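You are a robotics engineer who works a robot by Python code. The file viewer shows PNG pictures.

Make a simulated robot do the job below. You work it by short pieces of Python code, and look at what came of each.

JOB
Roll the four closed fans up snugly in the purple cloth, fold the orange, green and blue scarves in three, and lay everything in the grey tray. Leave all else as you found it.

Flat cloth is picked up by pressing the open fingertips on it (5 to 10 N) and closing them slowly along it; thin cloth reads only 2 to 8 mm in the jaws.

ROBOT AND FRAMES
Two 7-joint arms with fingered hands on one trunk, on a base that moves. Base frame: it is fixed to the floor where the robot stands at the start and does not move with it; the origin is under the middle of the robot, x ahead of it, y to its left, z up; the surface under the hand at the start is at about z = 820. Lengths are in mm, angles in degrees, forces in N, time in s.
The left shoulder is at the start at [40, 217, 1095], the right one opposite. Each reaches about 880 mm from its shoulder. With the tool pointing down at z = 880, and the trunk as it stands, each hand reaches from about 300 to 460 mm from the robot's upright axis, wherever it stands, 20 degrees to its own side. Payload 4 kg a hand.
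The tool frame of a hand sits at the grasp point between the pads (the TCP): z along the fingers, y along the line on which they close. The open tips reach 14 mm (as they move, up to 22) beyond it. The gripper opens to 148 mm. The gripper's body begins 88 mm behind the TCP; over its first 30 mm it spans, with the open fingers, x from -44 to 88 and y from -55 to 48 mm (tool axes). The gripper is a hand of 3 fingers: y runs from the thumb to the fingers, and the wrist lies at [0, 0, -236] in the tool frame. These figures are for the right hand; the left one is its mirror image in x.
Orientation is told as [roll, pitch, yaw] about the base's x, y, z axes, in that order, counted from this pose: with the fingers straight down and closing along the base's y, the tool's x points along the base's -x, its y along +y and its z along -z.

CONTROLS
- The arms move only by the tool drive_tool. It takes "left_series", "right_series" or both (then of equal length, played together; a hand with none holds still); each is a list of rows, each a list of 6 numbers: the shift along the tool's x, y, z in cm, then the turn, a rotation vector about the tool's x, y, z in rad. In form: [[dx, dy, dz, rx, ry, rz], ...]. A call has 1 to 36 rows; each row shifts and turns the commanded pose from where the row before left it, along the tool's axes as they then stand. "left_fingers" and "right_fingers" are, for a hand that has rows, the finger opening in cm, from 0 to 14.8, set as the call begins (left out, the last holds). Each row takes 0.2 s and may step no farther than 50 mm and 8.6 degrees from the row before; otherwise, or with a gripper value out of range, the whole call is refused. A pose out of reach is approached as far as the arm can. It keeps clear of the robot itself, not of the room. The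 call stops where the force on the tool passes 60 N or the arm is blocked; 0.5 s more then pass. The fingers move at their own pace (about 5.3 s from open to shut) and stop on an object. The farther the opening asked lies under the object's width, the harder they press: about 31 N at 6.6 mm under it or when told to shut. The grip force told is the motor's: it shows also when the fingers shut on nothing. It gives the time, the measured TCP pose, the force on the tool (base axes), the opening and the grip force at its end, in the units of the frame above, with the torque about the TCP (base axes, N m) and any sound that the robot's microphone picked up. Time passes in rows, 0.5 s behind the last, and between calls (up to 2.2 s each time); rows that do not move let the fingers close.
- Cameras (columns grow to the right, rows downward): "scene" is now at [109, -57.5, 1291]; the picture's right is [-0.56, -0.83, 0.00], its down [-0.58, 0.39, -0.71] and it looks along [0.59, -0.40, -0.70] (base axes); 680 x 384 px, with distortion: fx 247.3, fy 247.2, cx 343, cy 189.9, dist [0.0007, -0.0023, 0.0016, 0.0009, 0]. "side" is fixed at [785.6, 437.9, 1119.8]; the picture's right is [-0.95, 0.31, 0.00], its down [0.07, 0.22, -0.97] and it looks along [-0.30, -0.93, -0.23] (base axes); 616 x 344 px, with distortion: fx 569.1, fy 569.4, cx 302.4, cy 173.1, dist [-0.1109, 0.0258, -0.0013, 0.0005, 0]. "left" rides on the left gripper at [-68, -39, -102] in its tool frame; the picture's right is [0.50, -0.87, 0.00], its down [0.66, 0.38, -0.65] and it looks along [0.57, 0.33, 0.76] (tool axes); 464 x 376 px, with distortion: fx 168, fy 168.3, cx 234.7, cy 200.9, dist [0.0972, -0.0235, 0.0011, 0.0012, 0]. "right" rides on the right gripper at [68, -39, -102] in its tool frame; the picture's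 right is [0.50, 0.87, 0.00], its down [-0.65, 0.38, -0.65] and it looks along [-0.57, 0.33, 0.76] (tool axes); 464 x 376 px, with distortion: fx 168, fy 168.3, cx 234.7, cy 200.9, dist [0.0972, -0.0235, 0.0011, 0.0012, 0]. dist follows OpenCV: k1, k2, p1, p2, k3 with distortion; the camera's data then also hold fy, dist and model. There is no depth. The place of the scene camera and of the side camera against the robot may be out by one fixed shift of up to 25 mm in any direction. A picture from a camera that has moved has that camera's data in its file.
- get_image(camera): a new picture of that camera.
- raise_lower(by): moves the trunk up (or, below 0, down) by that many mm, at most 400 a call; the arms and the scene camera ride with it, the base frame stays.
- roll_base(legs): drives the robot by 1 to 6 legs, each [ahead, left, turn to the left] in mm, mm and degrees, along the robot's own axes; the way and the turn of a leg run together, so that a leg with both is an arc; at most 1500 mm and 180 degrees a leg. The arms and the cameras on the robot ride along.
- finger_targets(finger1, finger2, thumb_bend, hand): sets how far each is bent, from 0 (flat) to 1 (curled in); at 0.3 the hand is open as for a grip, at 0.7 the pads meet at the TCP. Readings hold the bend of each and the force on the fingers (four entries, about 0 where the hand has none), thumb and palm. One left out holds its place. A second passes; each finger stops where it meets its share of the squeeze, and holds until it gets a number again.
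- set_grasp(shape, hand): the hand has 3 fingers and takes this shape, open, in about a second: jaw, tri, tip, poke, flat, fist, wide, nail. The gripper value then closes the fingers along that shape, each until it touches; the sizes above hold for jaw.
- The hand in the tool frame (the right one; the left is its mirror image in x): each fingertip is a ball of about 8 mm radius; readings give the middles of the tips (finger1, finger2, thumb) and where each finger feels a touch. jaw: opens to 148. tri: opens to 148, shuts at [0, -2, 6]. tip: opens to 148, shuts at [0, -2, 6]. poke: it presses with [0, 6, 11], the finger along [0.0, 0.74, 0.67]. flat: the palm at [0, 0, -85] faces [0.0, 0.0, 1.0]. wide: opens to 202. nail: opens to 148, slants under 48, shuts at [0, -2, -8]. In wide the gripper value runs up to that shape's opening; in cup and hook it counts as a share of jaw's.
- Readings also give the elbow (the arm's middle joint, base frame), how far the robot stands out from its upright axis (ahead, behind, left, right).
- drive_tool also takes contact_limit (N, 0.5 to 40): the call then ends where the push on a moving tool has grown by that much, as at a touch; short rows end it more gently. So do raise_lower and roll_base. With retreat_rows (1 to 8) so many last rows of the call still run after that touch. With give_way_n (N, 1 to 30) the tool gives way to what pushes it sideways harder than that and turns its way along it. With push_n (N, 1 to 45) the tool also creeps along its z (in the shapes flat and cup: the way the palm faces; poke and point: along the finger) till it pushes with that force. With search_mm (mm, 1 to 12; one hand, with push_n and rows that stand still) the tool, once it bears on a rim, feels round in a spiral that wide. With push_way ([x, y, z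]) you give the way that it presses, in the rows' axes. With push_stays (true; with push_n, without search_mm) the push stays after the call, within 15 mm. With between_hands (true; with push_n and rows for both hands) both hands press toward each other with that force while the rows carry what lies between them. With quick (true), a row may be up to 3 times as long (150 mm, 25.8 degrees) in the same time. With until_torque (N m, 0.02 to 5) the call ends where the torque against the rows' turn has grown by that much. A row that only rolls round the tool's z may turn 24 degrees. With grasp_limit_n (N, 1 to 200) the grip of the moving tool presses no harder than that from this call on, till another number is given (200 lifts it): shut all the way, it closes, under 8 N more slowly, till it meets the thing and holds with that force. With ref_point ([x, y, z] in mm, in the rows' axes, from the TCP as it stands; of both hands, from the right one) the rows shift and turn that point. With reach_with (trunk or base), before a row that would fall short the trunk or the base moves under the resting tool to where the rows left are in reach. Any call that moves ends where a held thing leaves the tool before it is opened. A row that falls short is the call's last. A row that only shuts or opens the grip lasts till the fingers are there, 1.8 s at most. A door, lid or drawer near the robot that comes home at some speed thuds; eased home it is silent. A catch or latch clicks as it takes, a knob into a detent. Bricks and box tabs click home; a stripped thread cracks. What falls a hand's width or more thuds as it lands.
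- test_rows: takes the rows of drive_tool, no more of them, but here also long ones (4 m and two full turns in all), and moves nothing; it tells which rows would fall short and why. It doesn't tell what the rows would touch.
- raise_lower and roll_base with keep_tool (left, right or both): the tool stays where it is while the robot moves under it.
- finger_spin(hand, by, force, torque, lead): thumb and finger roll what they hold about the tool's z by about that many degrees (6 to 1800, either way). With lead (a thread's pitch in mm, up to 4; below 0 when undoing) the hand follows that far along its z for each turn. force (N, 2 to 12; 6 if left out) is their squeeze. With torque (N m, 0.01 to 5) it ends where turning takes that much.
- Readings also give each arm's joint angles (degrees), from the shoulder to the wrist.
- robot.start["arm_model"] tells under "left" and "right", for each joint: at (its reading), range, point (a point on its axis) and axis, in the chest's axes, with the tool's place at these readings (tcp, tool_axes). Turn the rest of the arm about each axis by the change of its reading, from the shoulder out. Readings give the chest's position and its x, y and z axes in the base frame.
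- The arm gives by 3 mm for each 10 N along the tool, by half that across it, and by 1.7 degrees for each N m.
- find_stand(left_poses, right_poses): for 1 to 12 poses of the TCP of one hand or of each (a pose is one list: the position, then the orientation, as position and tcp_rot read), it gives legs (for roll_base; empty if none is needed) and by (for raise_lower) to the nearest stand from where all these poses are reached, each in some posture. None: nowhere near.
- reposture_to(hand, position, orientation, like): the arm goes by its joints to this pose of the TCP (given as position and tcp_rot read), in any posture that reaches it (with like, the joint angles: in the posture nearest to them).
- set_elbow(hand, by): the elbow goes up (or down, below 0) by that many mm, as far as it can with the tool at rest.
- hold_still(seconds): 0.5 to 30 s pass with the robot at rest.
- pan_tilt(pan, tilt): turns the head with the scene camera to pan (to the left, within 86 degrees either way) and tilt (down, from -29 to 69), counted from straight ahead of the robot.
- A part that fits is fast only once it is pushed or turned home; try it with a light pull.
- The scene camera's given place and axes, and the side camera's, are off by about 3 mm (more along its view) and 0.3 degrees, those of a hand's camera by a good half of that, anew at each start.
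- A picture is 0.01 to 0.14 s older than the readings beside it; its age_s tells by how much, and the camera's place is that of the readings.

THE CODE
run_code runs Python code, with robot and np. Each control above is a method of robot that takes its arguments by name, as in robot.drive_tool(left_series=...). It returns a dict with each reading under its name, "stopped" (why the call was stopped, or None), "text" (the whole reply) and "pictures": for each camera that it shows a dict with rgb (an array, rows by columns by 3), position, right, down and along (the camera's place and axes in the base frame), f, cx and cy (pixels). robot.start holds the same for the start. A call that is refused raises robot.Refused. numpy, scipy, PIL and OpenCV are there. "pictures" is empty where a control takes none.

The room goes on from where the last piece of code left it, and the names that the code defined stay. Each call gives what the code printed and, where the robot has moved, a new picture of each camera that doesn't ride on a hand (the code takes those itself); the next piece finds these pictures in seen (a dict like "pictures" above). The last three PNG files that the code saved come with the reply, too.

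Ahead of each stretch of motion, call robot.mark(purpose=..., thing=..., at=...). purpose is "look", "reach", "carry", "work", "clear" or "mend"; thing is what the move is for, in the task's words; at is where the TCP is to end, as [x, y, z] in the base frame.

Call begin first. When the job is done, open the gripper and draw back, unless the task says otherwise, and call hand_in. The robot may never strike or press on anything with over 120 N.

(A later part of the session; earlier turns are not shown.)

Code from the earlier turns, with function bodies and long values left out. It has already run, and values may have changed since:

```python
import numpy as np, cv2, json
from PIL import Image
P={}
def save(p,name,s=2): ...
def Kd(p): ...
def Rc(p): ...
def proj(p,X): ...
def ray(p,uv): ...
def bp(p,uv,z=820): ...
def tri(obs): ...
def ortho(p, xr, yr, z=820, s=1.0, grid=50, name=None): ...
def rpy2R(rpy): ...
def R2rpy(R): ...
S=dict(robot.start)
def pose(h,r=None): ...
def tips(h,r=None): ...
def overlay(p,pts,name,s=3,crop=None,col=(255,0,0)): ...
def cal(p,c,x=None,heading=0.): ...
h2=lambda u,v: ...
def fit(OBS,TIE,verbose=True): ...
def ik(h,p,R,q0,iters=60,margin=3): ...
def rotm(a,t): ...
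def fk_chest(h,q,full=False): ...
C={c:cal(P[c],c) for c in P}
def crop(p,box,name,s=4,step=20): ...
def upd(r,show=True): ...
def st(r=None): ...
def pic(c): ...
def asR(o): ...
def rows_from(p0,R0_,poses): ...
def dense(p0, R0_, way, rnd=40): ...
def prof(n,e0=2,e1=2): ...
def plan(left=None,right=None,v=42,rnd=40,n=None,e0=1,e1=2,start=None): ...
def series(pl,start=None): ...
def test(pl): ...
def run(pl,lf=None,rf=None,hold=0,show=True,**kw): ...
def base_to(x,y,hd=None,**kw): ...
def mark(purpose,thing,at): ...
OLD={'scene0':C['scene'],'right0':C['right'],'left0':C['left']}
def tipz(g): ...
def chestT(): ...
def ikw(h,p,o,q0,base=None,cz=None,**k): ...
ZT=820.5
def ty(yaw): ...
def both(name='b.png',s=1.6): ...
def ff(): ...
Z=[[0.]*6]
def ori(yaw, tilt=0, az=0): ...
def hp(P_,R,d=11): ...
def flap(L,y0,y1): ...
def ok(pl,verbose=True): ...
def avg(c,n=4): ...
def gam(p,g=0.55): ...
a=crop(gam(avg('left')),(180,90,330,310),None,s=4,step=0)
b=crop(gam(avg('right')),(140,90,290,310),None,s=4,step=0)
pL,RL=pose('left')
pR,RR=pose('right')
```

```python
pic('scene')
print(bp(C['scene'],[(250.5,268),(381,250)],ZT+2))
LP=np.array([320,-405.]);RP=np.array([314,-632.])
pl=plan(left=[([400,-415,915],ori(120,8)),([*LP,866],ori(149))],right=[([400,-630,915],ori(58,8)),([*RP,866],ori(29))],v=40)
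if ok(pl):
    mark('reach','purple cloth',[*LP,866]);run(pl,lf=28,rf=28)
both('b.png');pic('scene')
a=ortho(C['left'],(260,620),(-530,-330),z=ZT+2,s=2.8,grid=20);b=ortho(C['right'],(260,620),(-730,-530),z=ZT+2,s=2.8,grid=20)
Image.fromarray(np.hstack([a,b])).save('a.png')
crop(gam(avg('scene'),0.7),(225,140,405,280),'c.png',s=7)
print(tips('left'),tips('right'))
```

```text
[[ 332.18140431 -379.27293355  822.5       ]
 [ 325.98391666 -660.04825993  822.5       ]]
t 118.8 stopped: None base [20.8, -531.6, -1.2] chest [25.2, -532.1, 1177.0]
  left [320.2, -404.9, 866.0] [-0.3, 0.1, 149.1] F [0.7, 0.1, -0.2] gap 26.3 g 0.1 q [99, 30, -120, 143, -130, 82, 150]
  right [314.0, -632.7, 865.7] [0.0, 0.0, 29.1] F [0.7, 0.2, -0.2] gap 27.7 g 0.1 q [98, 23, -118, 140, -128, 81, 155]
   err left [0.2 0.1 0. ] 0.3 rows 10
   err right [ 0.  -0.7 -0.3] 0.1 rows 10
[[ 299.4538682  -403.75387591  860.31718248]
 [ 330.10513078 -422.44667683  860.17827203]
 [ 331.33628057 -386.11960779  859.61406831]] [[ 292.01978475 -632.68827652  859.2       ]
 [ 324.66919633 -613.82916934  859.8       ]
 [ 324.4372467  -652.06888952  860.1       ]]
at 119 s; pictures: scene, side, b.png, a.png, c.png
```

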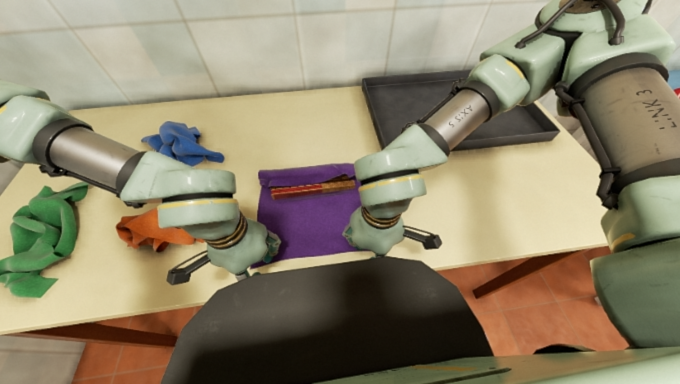

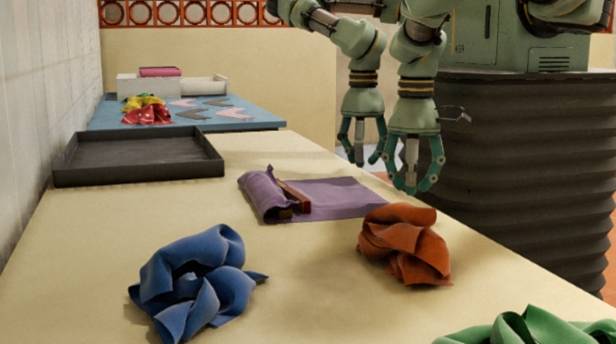

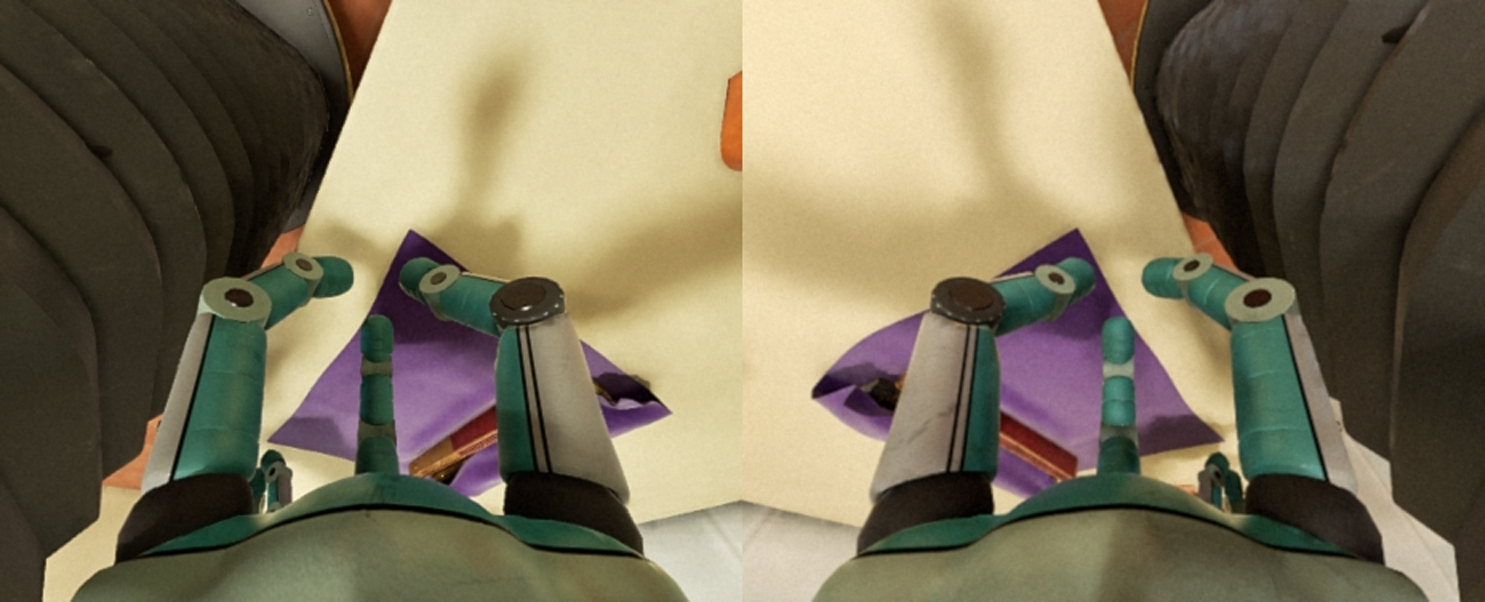

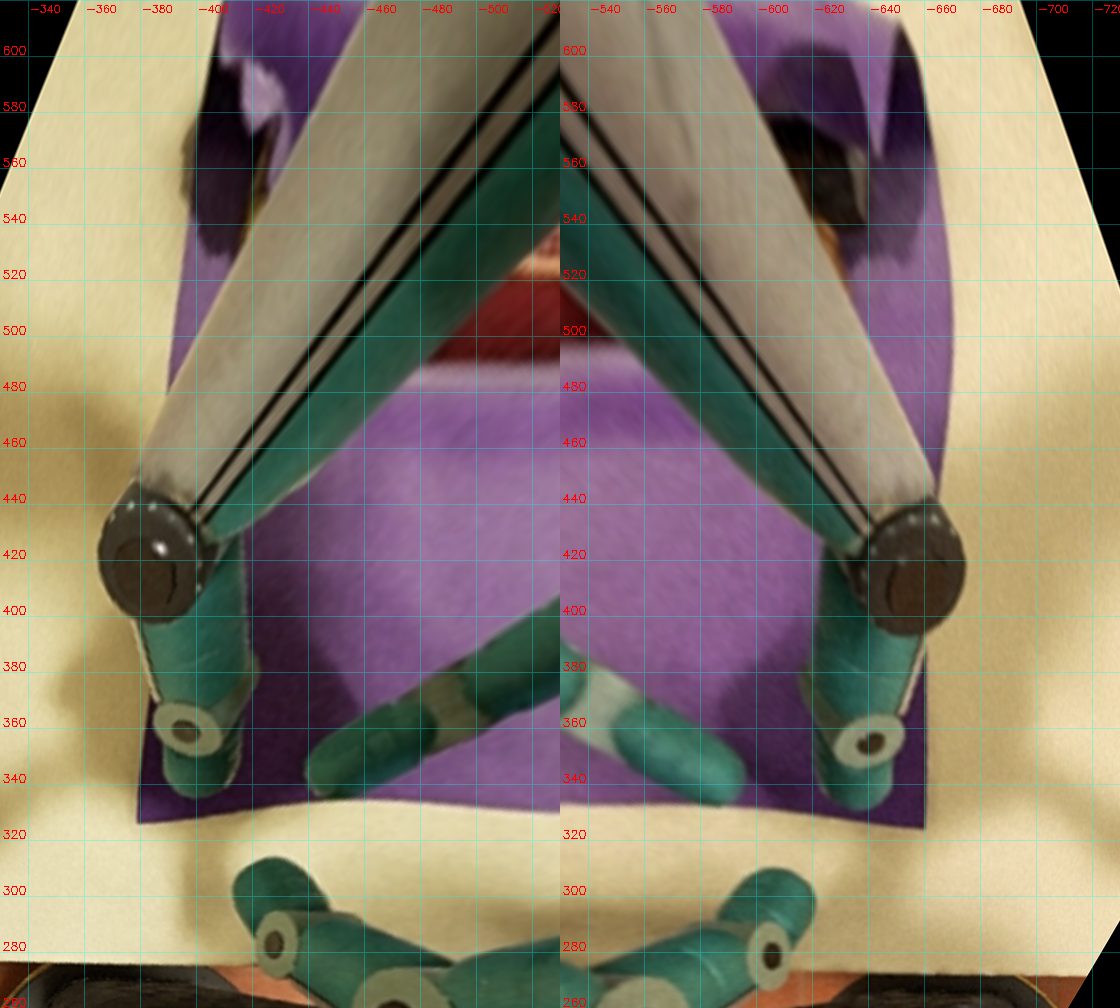

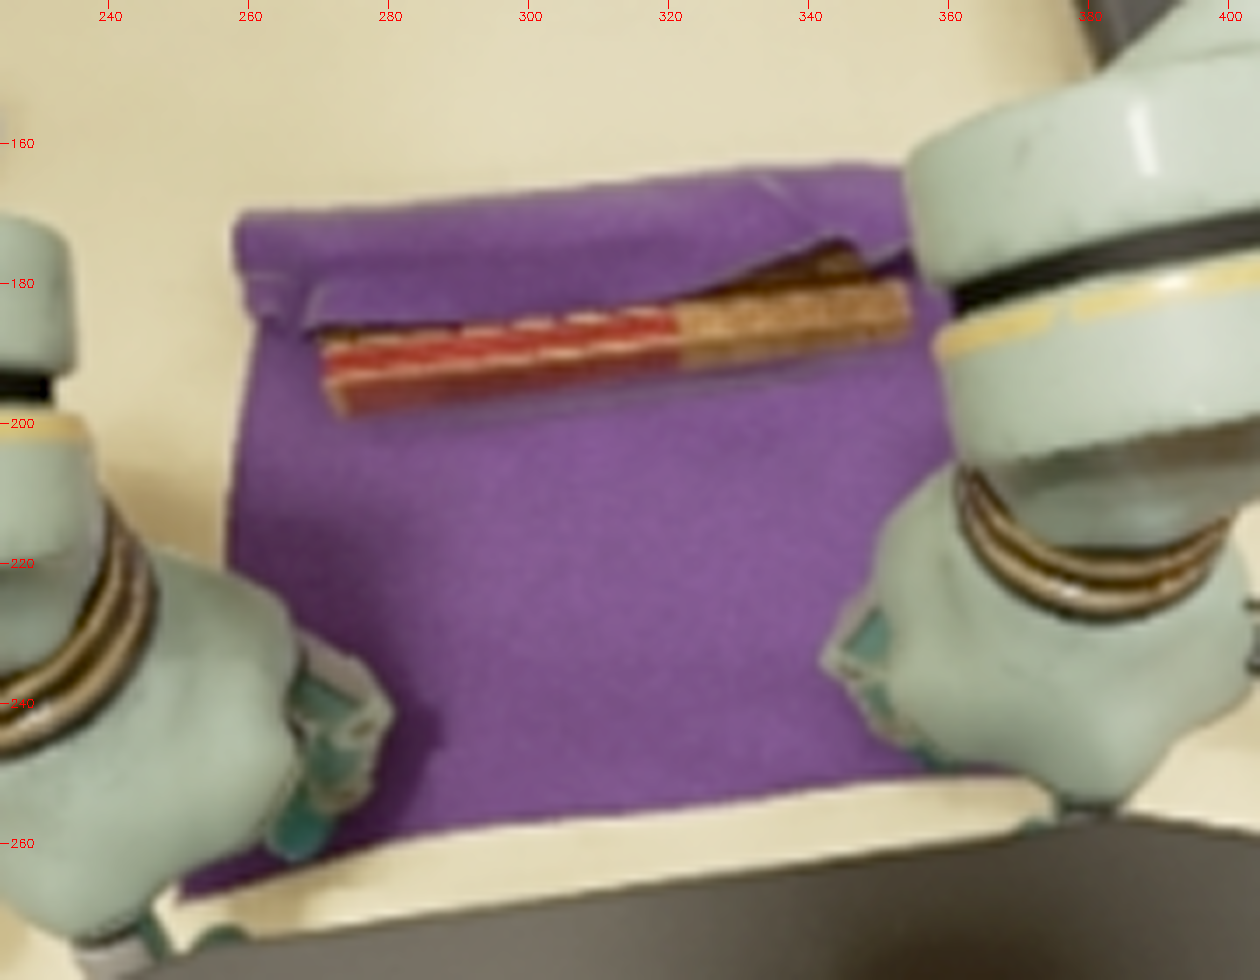

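```python
OLD['left4']=P['left'];OLD['right4']=P['right']
def pinch(tg,comp,n=5,push=6,hover=839,v=14):
    # tg: {hand:(xy,R)}; comp: {hand:(dx,dy)}
    run(plan(**{h:[([*t[0],hover],t[1])] for h,t in tg.items()},v=v),show=False)
    upd(robot.drive_tool(**{h+'_series':Z*5 for h in tg},push_n=push),show=False)
    print('press',{h:(S[h+'_position'][2],S[h+'_ft_force']) for h in tg})
    pl=plan(**{h:[(pose(h)[0]+[*comp[h],0],None)] for h in tg},n=n,e0=0,e1=0)
    r=run(pl,lf=0 if 'left' in tg else None,rf=0 if 'right' in tg else None,hold=3,push_n=push,grasp_limit_n=30,show=False)
    st(r)
mark('reach','purple cloth',[330,-408,836])
pinch({'left':((330,-408),ori(153)),'right':((327,-631),ori(27))},{'left':(7,-9),'right':(7,9)})
mark('work','purple cloth',[365,-417,905])
run(plan(left=[([365,-417,905],ori(153))],right=[([362,-622,905],ori(27))],v=16,e0=3))
both('a.png')
crop(gam(pic('side'),0.7),(215,120,435,240),'b.png',s=6)
```

```text
press {'left': (835.1, [0.3, 0.1, 6.5]), 'right': (836.0, [0.0, 0.5, 6.8])}
t 124.0 stopped: None base [20.8, -531.6, -1.2] chest [24.8, -532.1, 1177.0]
  left [337.3, -417.2, 836.1] [0.2, 0.2, 153.0] F [-0.3, -0.5, 5.3] gap 0.0 g 29.9 q [94, 29, -120, 137, -132, 81, 152]
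  right [333.8, -621.4, 836.8] [0.1, 0.2, 27.1] F [-0.6, -0.9, 2.7] gap 0.0 g 29.8 q [94, 22, -119, 133, -130, 80, 153]
t 126.2 stopped: None base [20.8, -531.6, -1.2] chest [25.4, -532.0, 1177.1]
  left [364.6, -417.1, 903.7] [0.2, 0.0, 153.0] F [0.2, -0.1, -0.7] gap 3.4 g 0.1 q [103, 31, -115, 135, -118, 82, 142]
  right [361.9, -622.2, 904.1] [-0.1, -0.2, 26.6] F [0.3, -0.2, -0.1] gap 0.0 g 30.1 q [102, 24, -112, 132, -118, 83, 144]
   err left [-0.4 -0.1 -1.3] 0.2 rows 7
   err right [-0.1 -0.2 -0.9] 0.5 rows 7
at 127 s; pictures: scene, side, a.png, b.png
```

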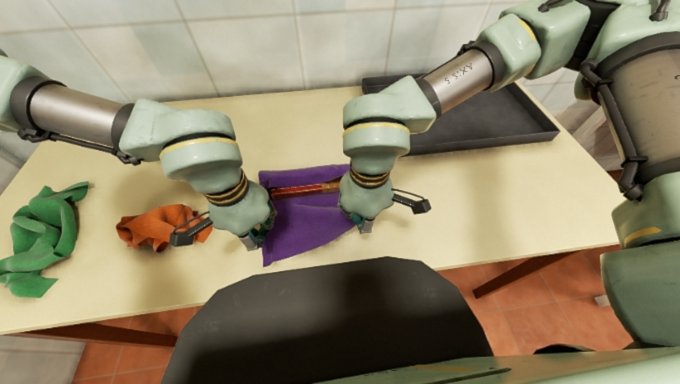

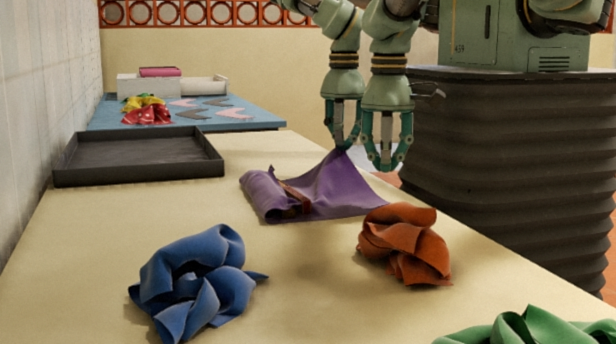

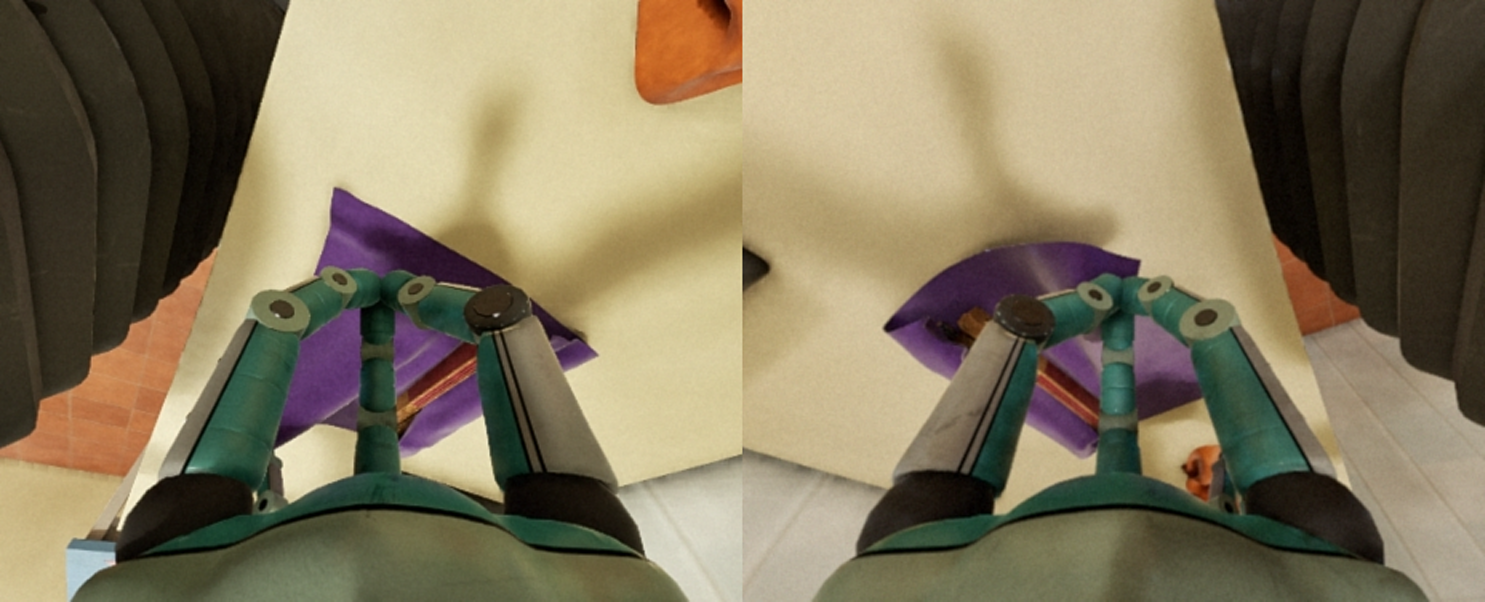

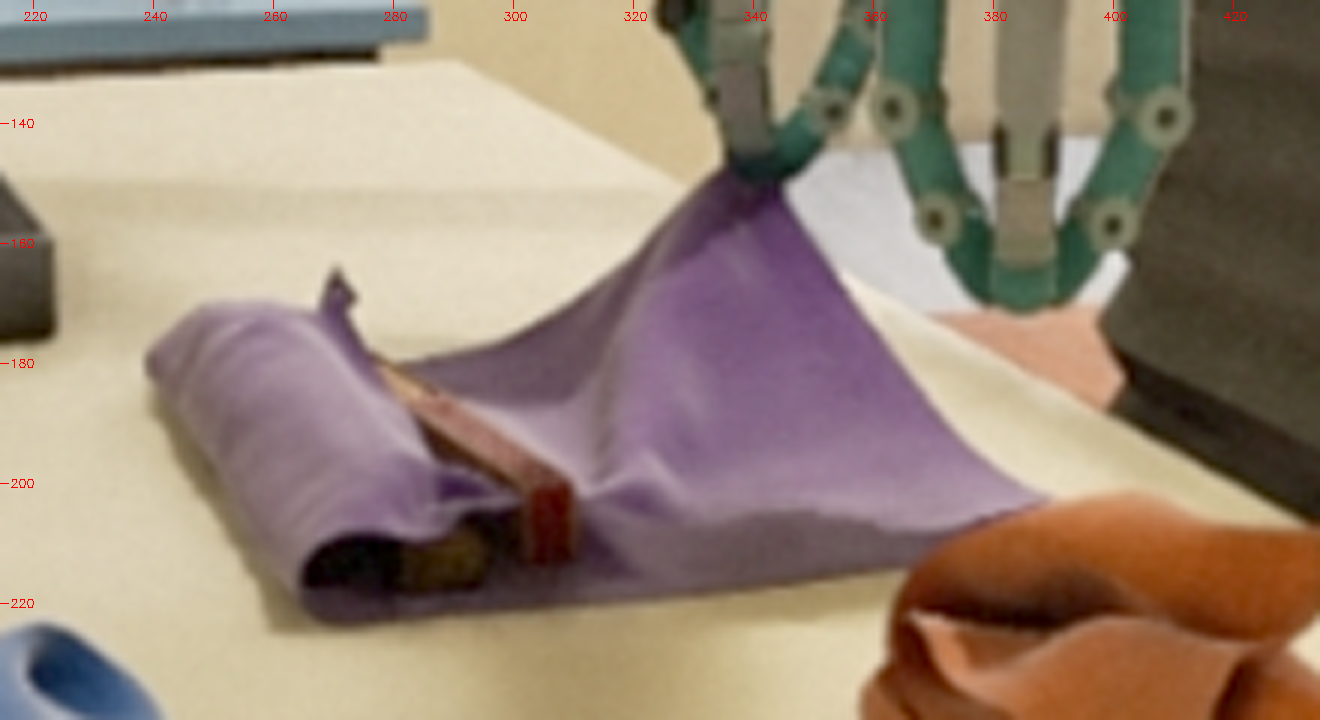

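```python
ff()
ortho(avg('left',2),(280,560),(-560,-340),z=ZT+2,s=3.6,grid=20,name='a.png')
ortho(avg('scene',2),(280,620),(-700,-340),z=ZT+2,s=2.6,grid=20,name='b.png')
```

```text
left [0.0, 0.0, 0.0, 0.0, 0.1, 0.1] [[-6.7, 1.2, 6.0], [5.4, 2.7, 4.8], [-0.6, -9.8, 5.4]]
   right [0.0, 0.0, 0.0, 0.0, 0.1, 0.0] [[2.9, 5.1, 7.4], [-9.5, 4.8, 6.4], [-0.1, -4.4, 5.1]]
at 127 s; pictures: a.png, b.png
```

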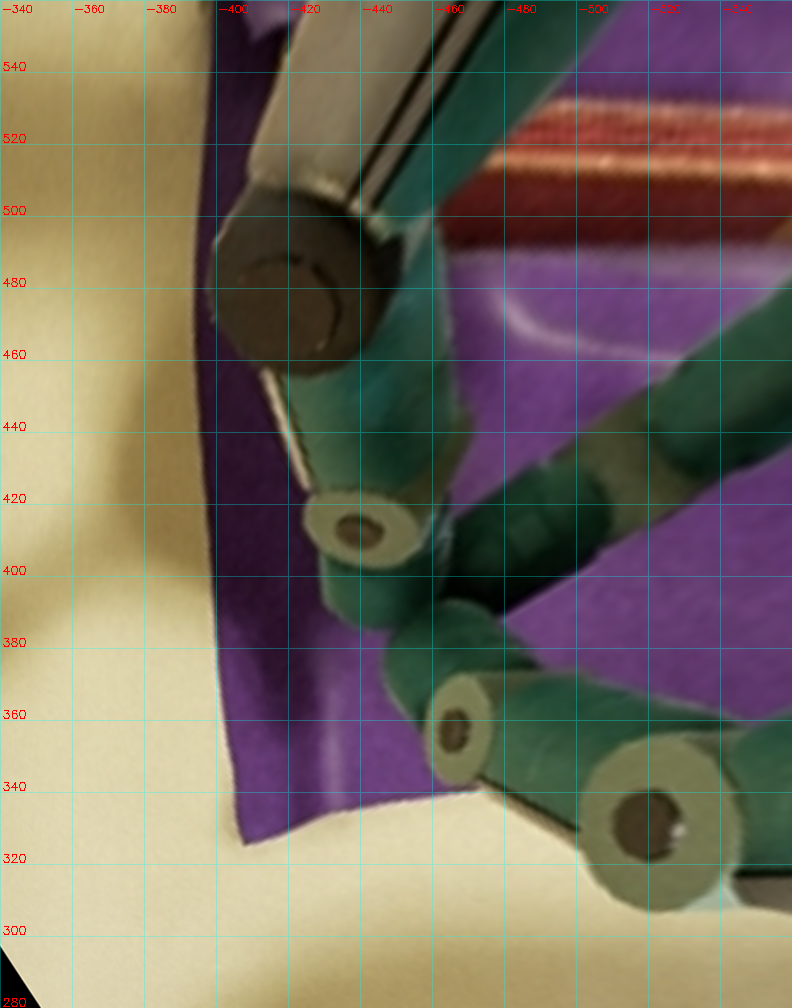

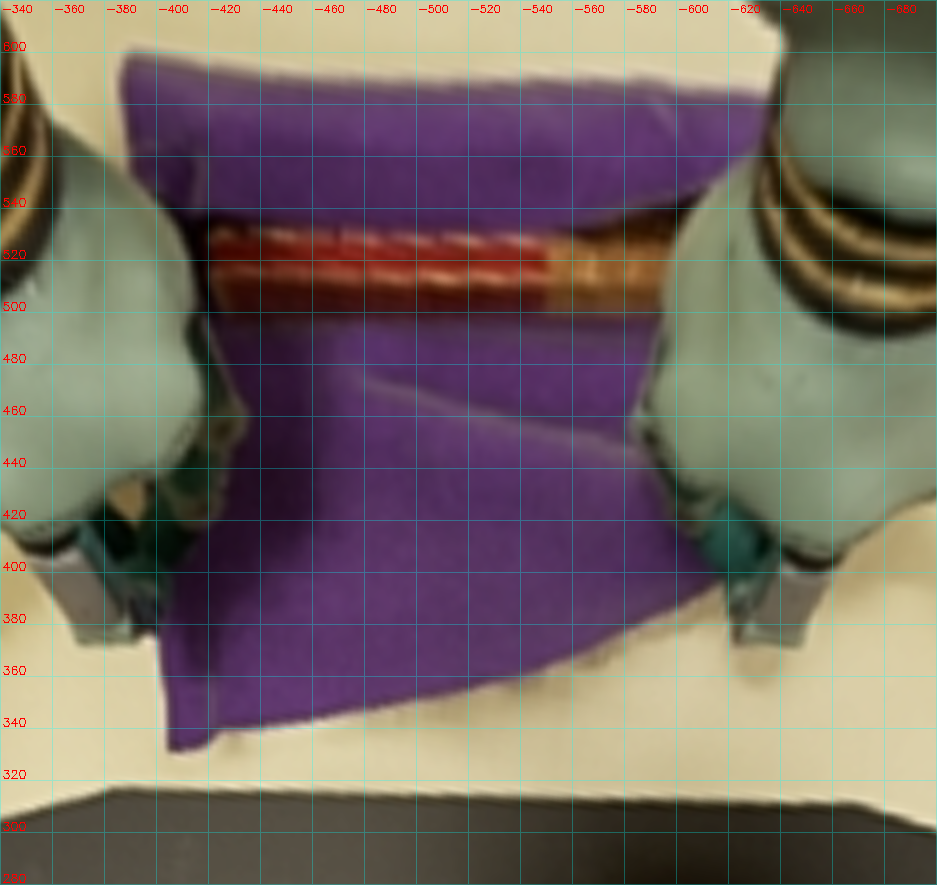

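```python
mark('mend','purple cloth',[333,-439,836])
run(plan(left=[([333,-439,850],ori(160))],right=[([345,-618,860],ori(27))],n=7),lf=40,show=False)
pinch({'left':((333,-439),ori(160))},{'left':(8,2)},n=7)
mark('work','purple cloth',[350,-430,865])
run(plan(left=[([349,-430,865],ori(153))],v=10,e0=2))
both('a.png')
```

```text
press {'left': (835.2, [-0.1, 0.2, 5.5])}
t 134.3 stopped: None base [20.8, -531.6, -1.2] chest [25.3, -532.2, 1176.1]
  left [341.7, -436.6, 835.4] [-0.2, 0.2, 159.7] F [0.4, -0.4, 2.0] gap 0.0 g 30.0 q [92, 26, -117, 134, -132, 84, 158]
  right [345.1, -618.0, 860.1] [-0.1, -0.2, 27.1] F [0.9, 0.3, 0.0] gap 0.0 g 29.6 q [97, 22, -116, 133, -126, 81, 150]
t 136.0 stopped: None base [20.8, -531.6, -1.2] chest [25.4, -532.1, 1176.1]
  left [348.2, -430.1, 863.6] [0.3, 0.1, 153.3] F [0.2, -1.6, -0.8] gap 0.0 g 30.0 q [97, 28, -116, 135, -126, 83, 149]
  right [345.1, -617.7, 860.1] [-0.1, -0.2, 27.2] F [0.7, 1.3, 0.3] gap 0.0 g 29.8 q [97, 22, -116, 133, -126, 81, 150]
   err left [-0.8 -0.1 -1.4] 0.4 rows 6
at 136 s; pictures: scene, side, a.png
```

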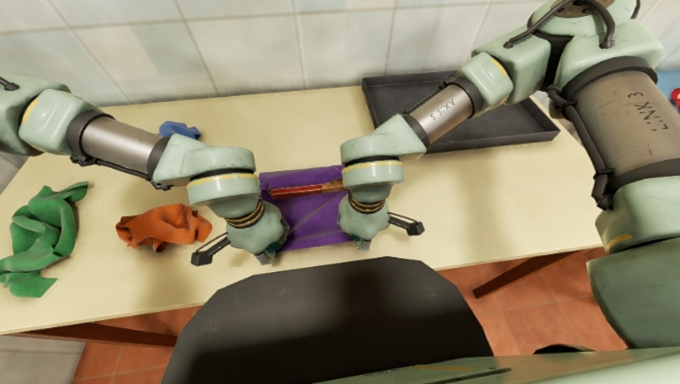

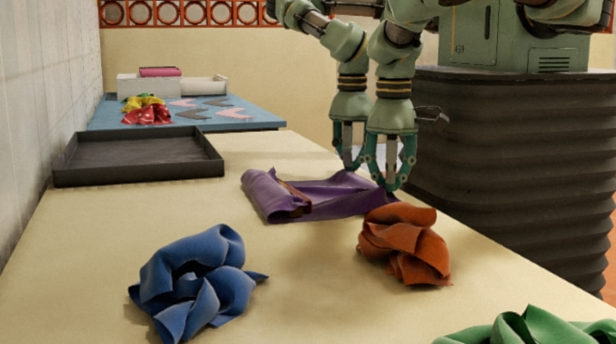

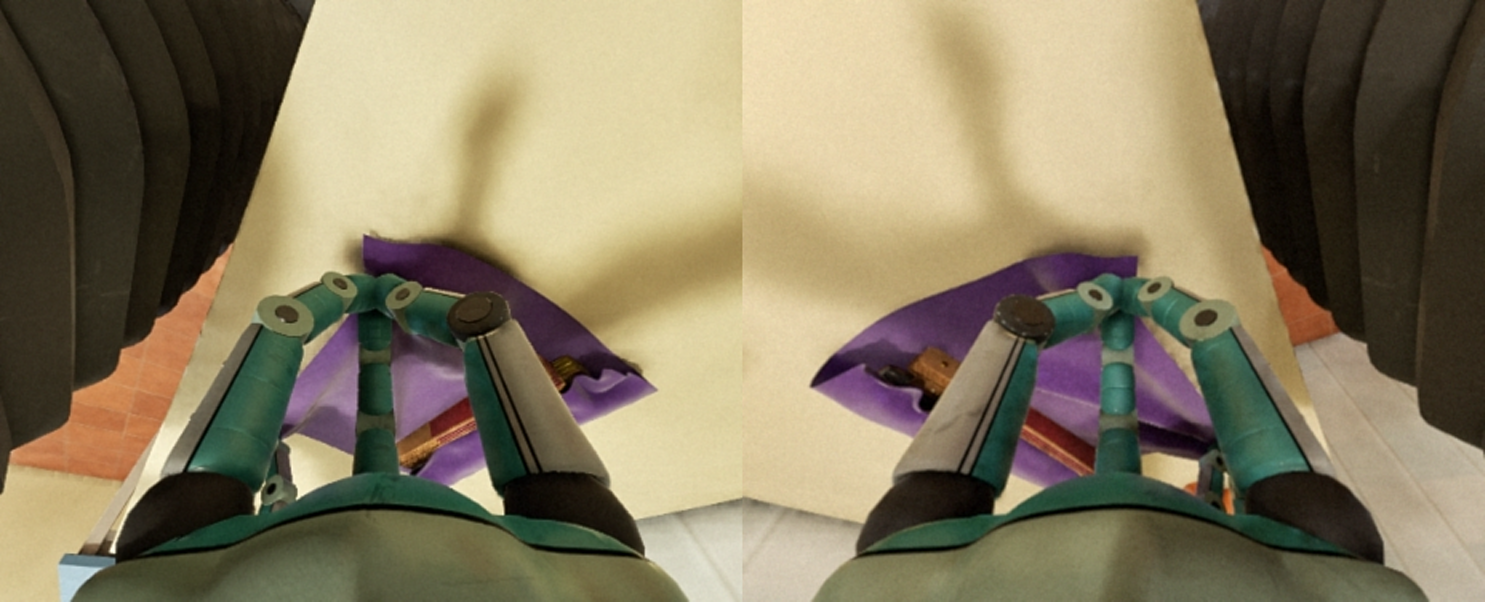

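```python
def arc(y0,y1,yaw0,yaw1):
    w=[];pts=[(495-150*np.cos(np.radians(a)),823+150*np.sin(np.radians(a))) for a in(30,50,70,90)]+[(497-131*np.cos(np.radians(a)),843+131*np.sin(np.radians(a))) for a in(110,128)]
    for i,(x,z) in enumerate(pts):
        f=min(1,(i+1)/4); w.append(hp([x,y0+(y1-y0)*f,z],ori(yaw0+(yaw1-yaw0)*f),14))
    return w
pl=plan(left=arc(-430,-438,153,150),right=arc(-618,-625,27,30),v=22,rnd=20,e0=2)
if ok(pl):
    mark('work','purple cloth',pl['left'][-1][0]);run(pl)
both('a.png')
crop(gam(avg('side'),0.6),(200,100,360,240),'b.png',s=7)
```

```text
t 139.7 stopped: None base [20.8, -531.6, -1.2] chest [26.8, -532.2, 1176.0]
  left [578.0, -438.4, 959.8] [-0.1, -0.2, 150.0] F [-0.3, -0.6, -0.3] gap 0.0 g 30.1 q [106, 20, -113, 84, -100, 90, 93]
  right [577.9, -625.2, 958.4] [0.3, 0.2, 29.8] F [0.3, 0.7, 0.4] gap 0.0 g 30.3 q [106, 17, -113, 81, -98, 89, 91]
   err left [ 0.3 -0.4 -0.4] 0.2 rows 16
   err right [ 0.2 -0.2 -1.8] 0.4 rows 16
at 142 s; pictures: scene, side, a.png, b.png
```

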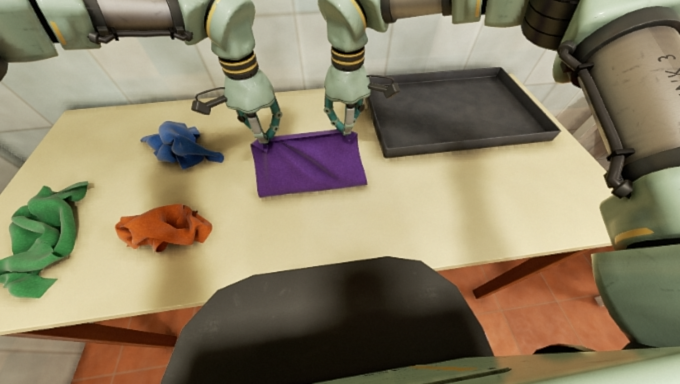

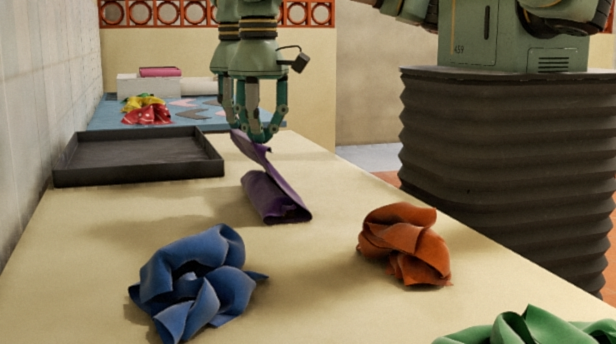

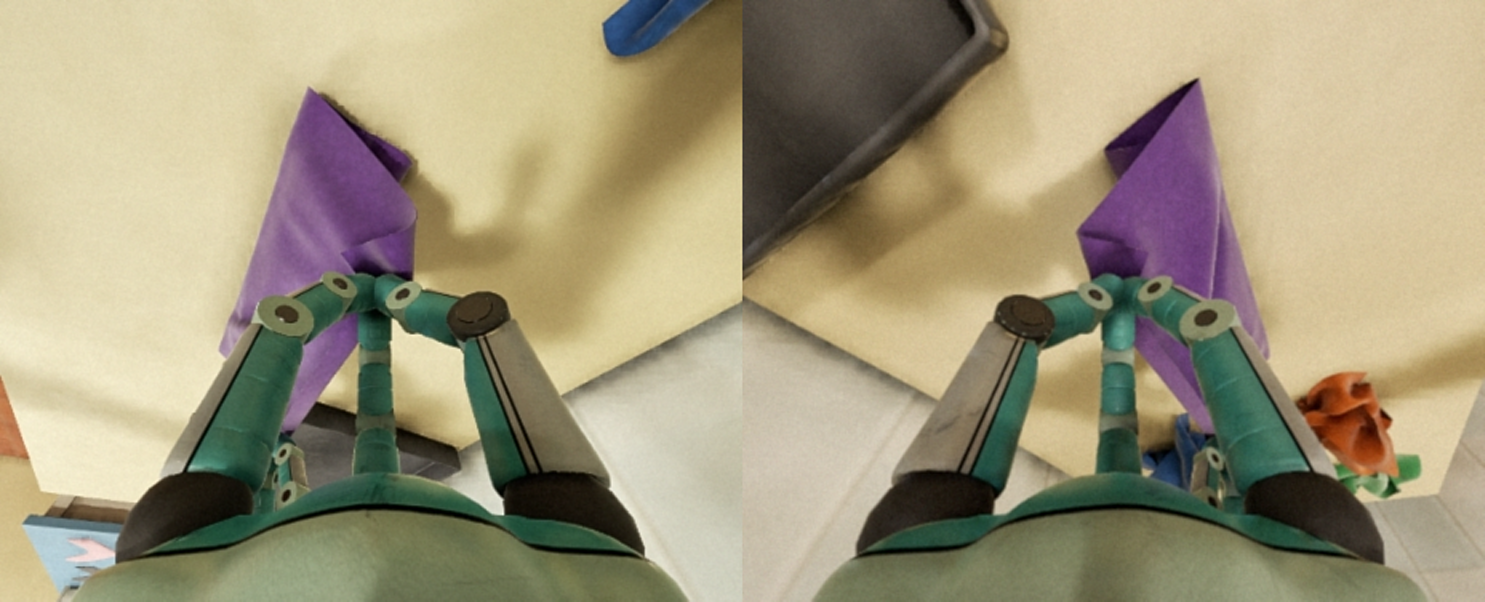

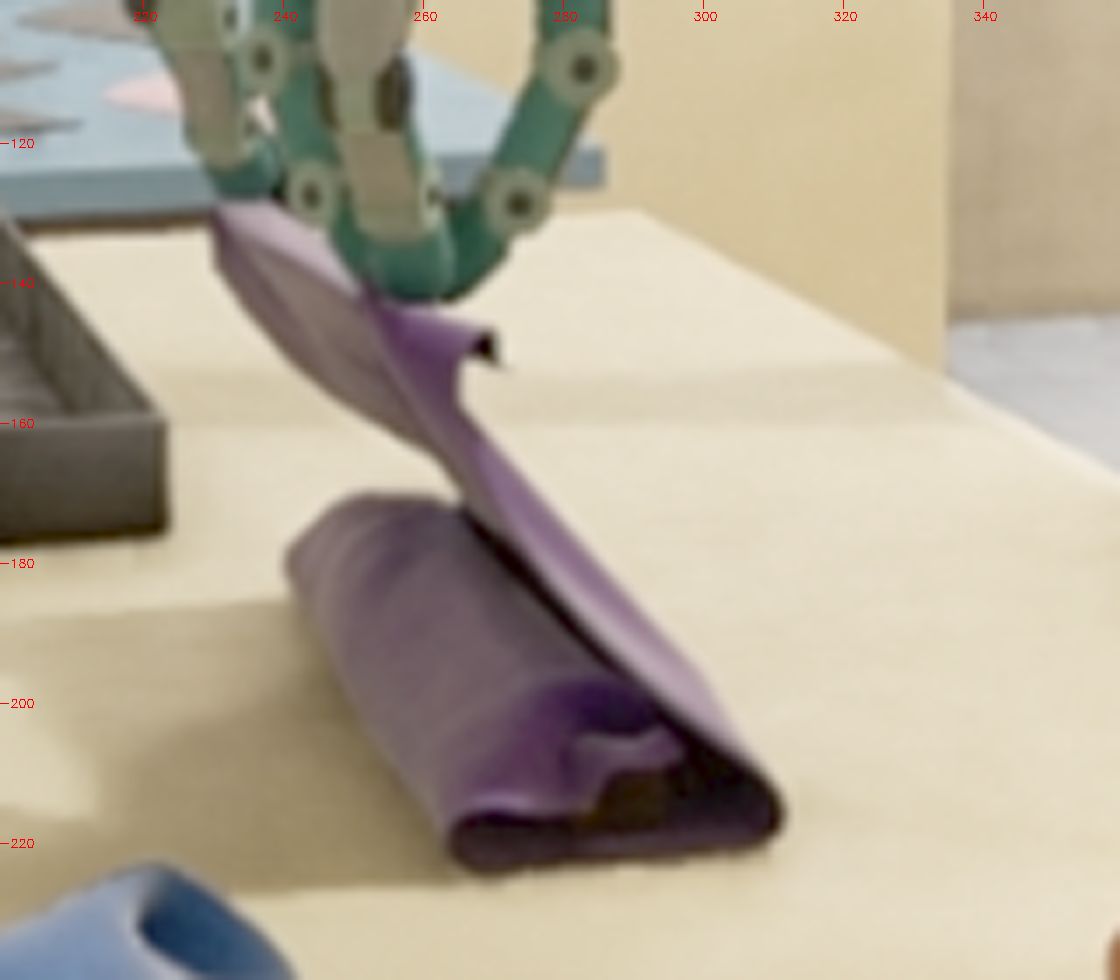

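```python
st();ff()
avg('side');avg('scene');avg('left',2);avg('right',2)
def side_x(p,uv,y):
    v=ray(p,uv);t=(y-p['position'][1])/v[:,1];return np.round(p['position']+v*t[:,None],1)
print(side_x(C['side'],[(311.5,216),(263,220),(290,214),(297,207)],-392))
print(side_x(C['side'],[(240,180),(252,170)],-660))
ortho(gam(C['scene'],0.7),(440,720),(-700,-360),z=ZT+8,s=3.2,grid=20,name='a.png')
a=crop(gam(C['left'],0.7),(120,30,300,230),None,s=4,step=0);b=crop(gam(C['right'],0.7),(170,30,350,230),None,s=4,step=0)
Image.fromarray(np.hstack([a,b])).save('b.png')
crop(gam(C['side'],0.45),(230,150,330,235),'c.png',s=11,step=10)
```

```text
t 139.7 stopped: None base [20.8, -531.6, -1.2] chest [26.8, -532.2, 1176.0]
  left [578.0, -438.4, 959.8] [-0.1, -0.2, 150.0] F [-0.3, -0.6, -0.3] gap 0.0 g 30.1 q [106, 20, -113, 84, -100, 90, 93]
  right [577.9, -625.2, 958.4] [0.3, 0.2, 29.8] F [0.3, 0.7, 0.4] gap 0.0 g 30.3 q [106, 17, -113, 81, -98, 89, 91]
   left [0.0, 0.0, 0.0, 0.0, 0.0, 0.0] [[-3.4, 2.9, 6.6], [9.3, 6.0, 5.2], [-0.3, -4.5, 4.9]]
   right [0.0, 0.0, 0.0, 0.1, 0.0, 0.0] [[2.9, 5.1, 7.4], [-9.5, 4.8, 6.4], [-0.1, -4.4, 5.1]]
[[ 504.5 -392.   828.7]
 [ 584.8 -392.   829.7]
 [ 540.6 -392.   835.4]
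 [ 528.9 -392.   846. ]]
[[ 565.1 -660.   829.3]
 [ 540.  -660.   848.2]]
at 142 s; pictures: a.png, b.png, c.png
```

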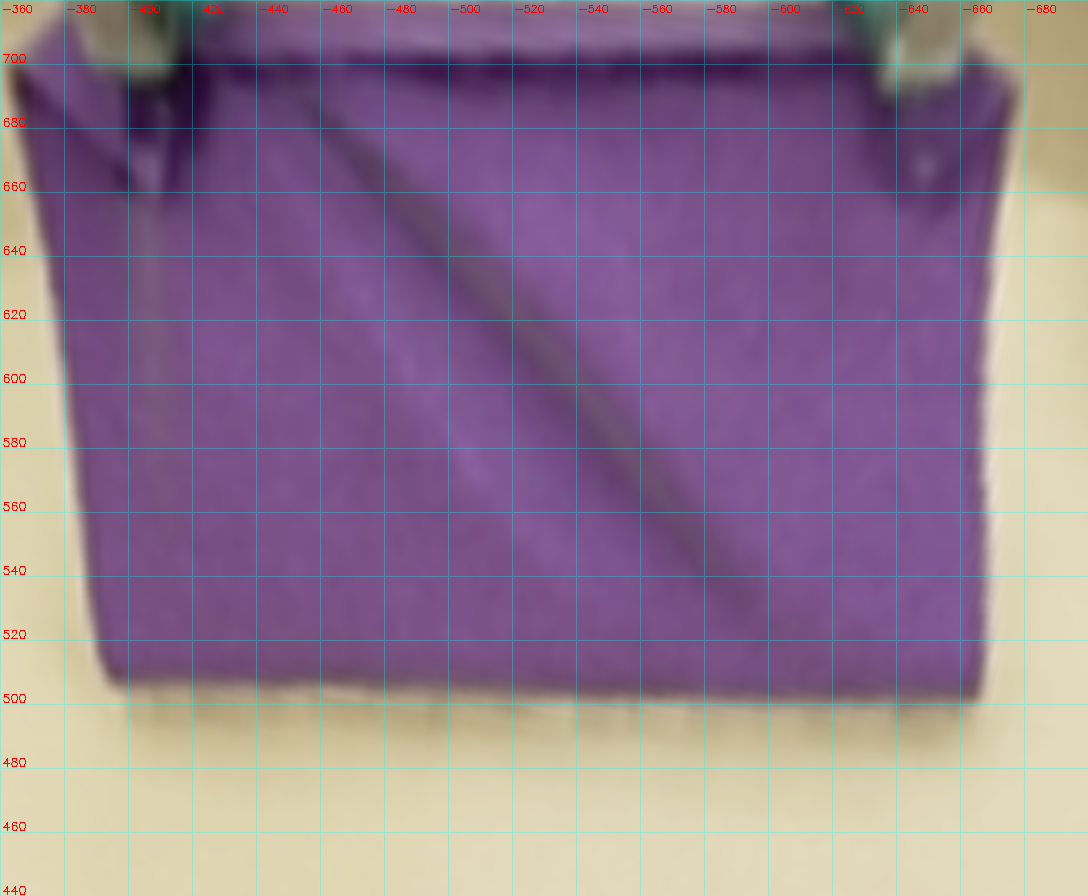

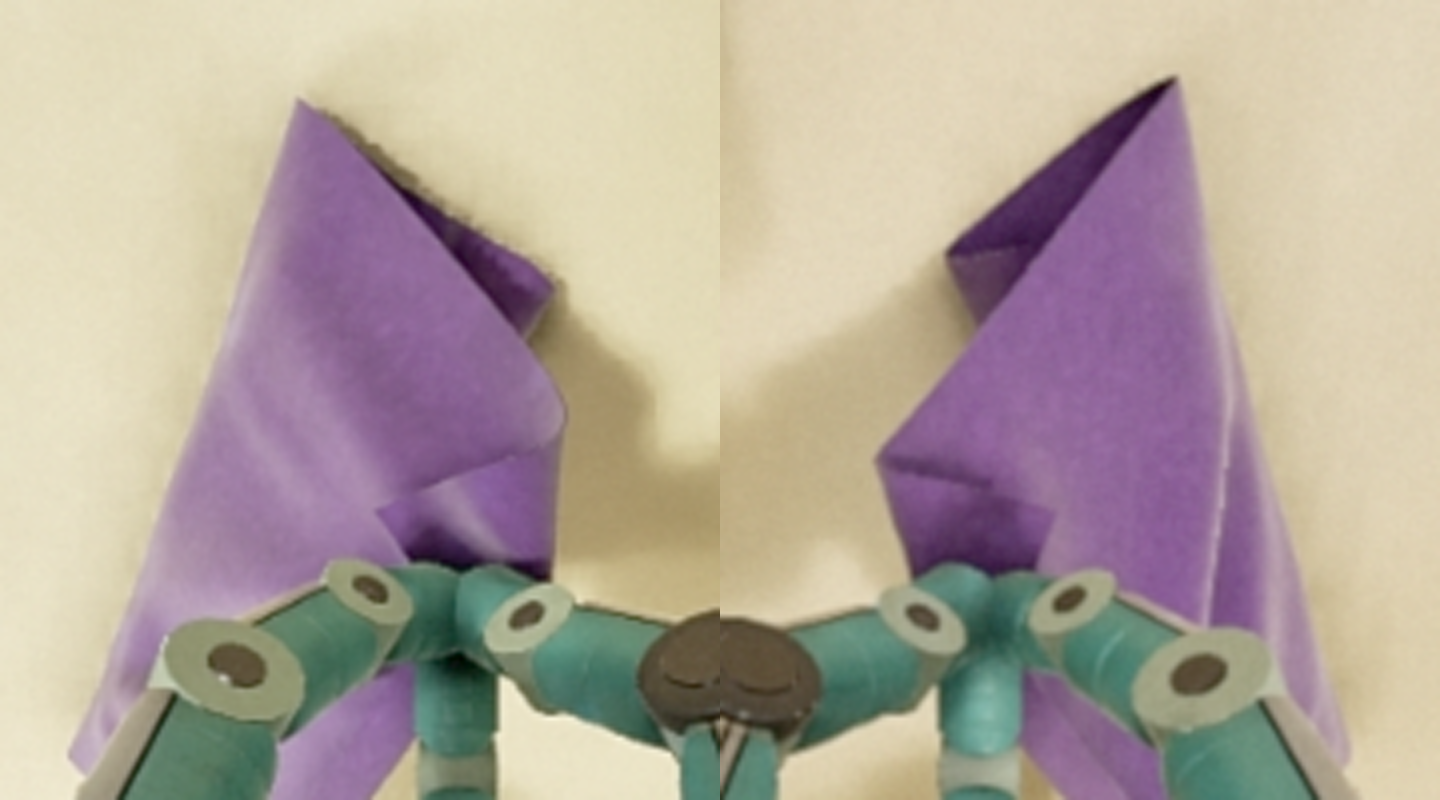

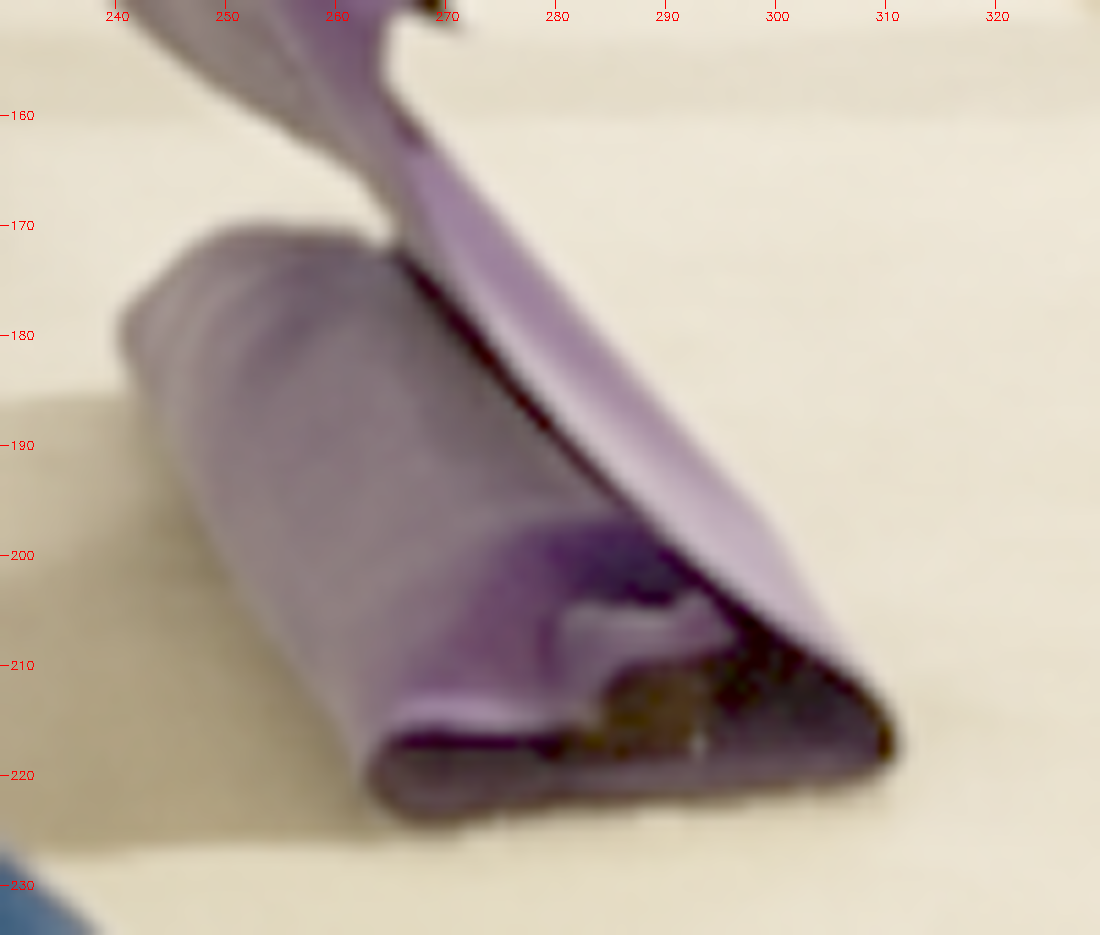

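```python
mark('work','purple cloth',[630,-443,930])
pl=plan(left=[hp([608,-441,936],ori(150),14),hp([630,-443,916],ori(150),14)],right=[hp([608,-628,936],ori(30),14),hp([630,-630,916],ori(30),14)],v=12,rnd=20)
if ok(pl): run(pl)
avg('side');avg('scene',2);avg('left',2);avg('right',2)
ortho(gam(C['scene'],0.7),(440,720),(-700,-360),z=ZT+8,s=2.6,grid=20,name='a.png')
a=crop(gam(C['left'],0.7),(120,30,340,290),None,s=3,step=0);b=crop(gam(C['right'],0.7),(130,30,350,290),None,s=3,step=0)
Image.fromarray(np.hstack([a,b])).save('b.png')
crop(gam(C['side'],0.45),(200,135,330,235),'c.png',s=9,step=10)
```

```text
t 144.5 stopped: None base [20.8, -531.6, -1.2] chest [27.0, -532.3, 1176.0]
  left [630.1, -443.2, 930.8] [-0.2, -0.1, 150.0] F [-0.3, -1.2, -0.4] gap 0.0 g 30.0 q [101, 14, -114, 66, -98, 90, 82]
  right [630.6, -630.4, 930.0] [0.1, -0.1, 30.3] F [0.0, 1.2, 0.3] gap 0.0 g 30.1 q [100, 12, -114, 64, -97, 89, 79]
   err left [ 0.1 -0.2  0.8] 0.2 rows 7
   err right [ 0.6 -0.4  0. ] 0.3 rows 7
at 145 s; pictures: scene, side, a.png, b.png, c.png
```

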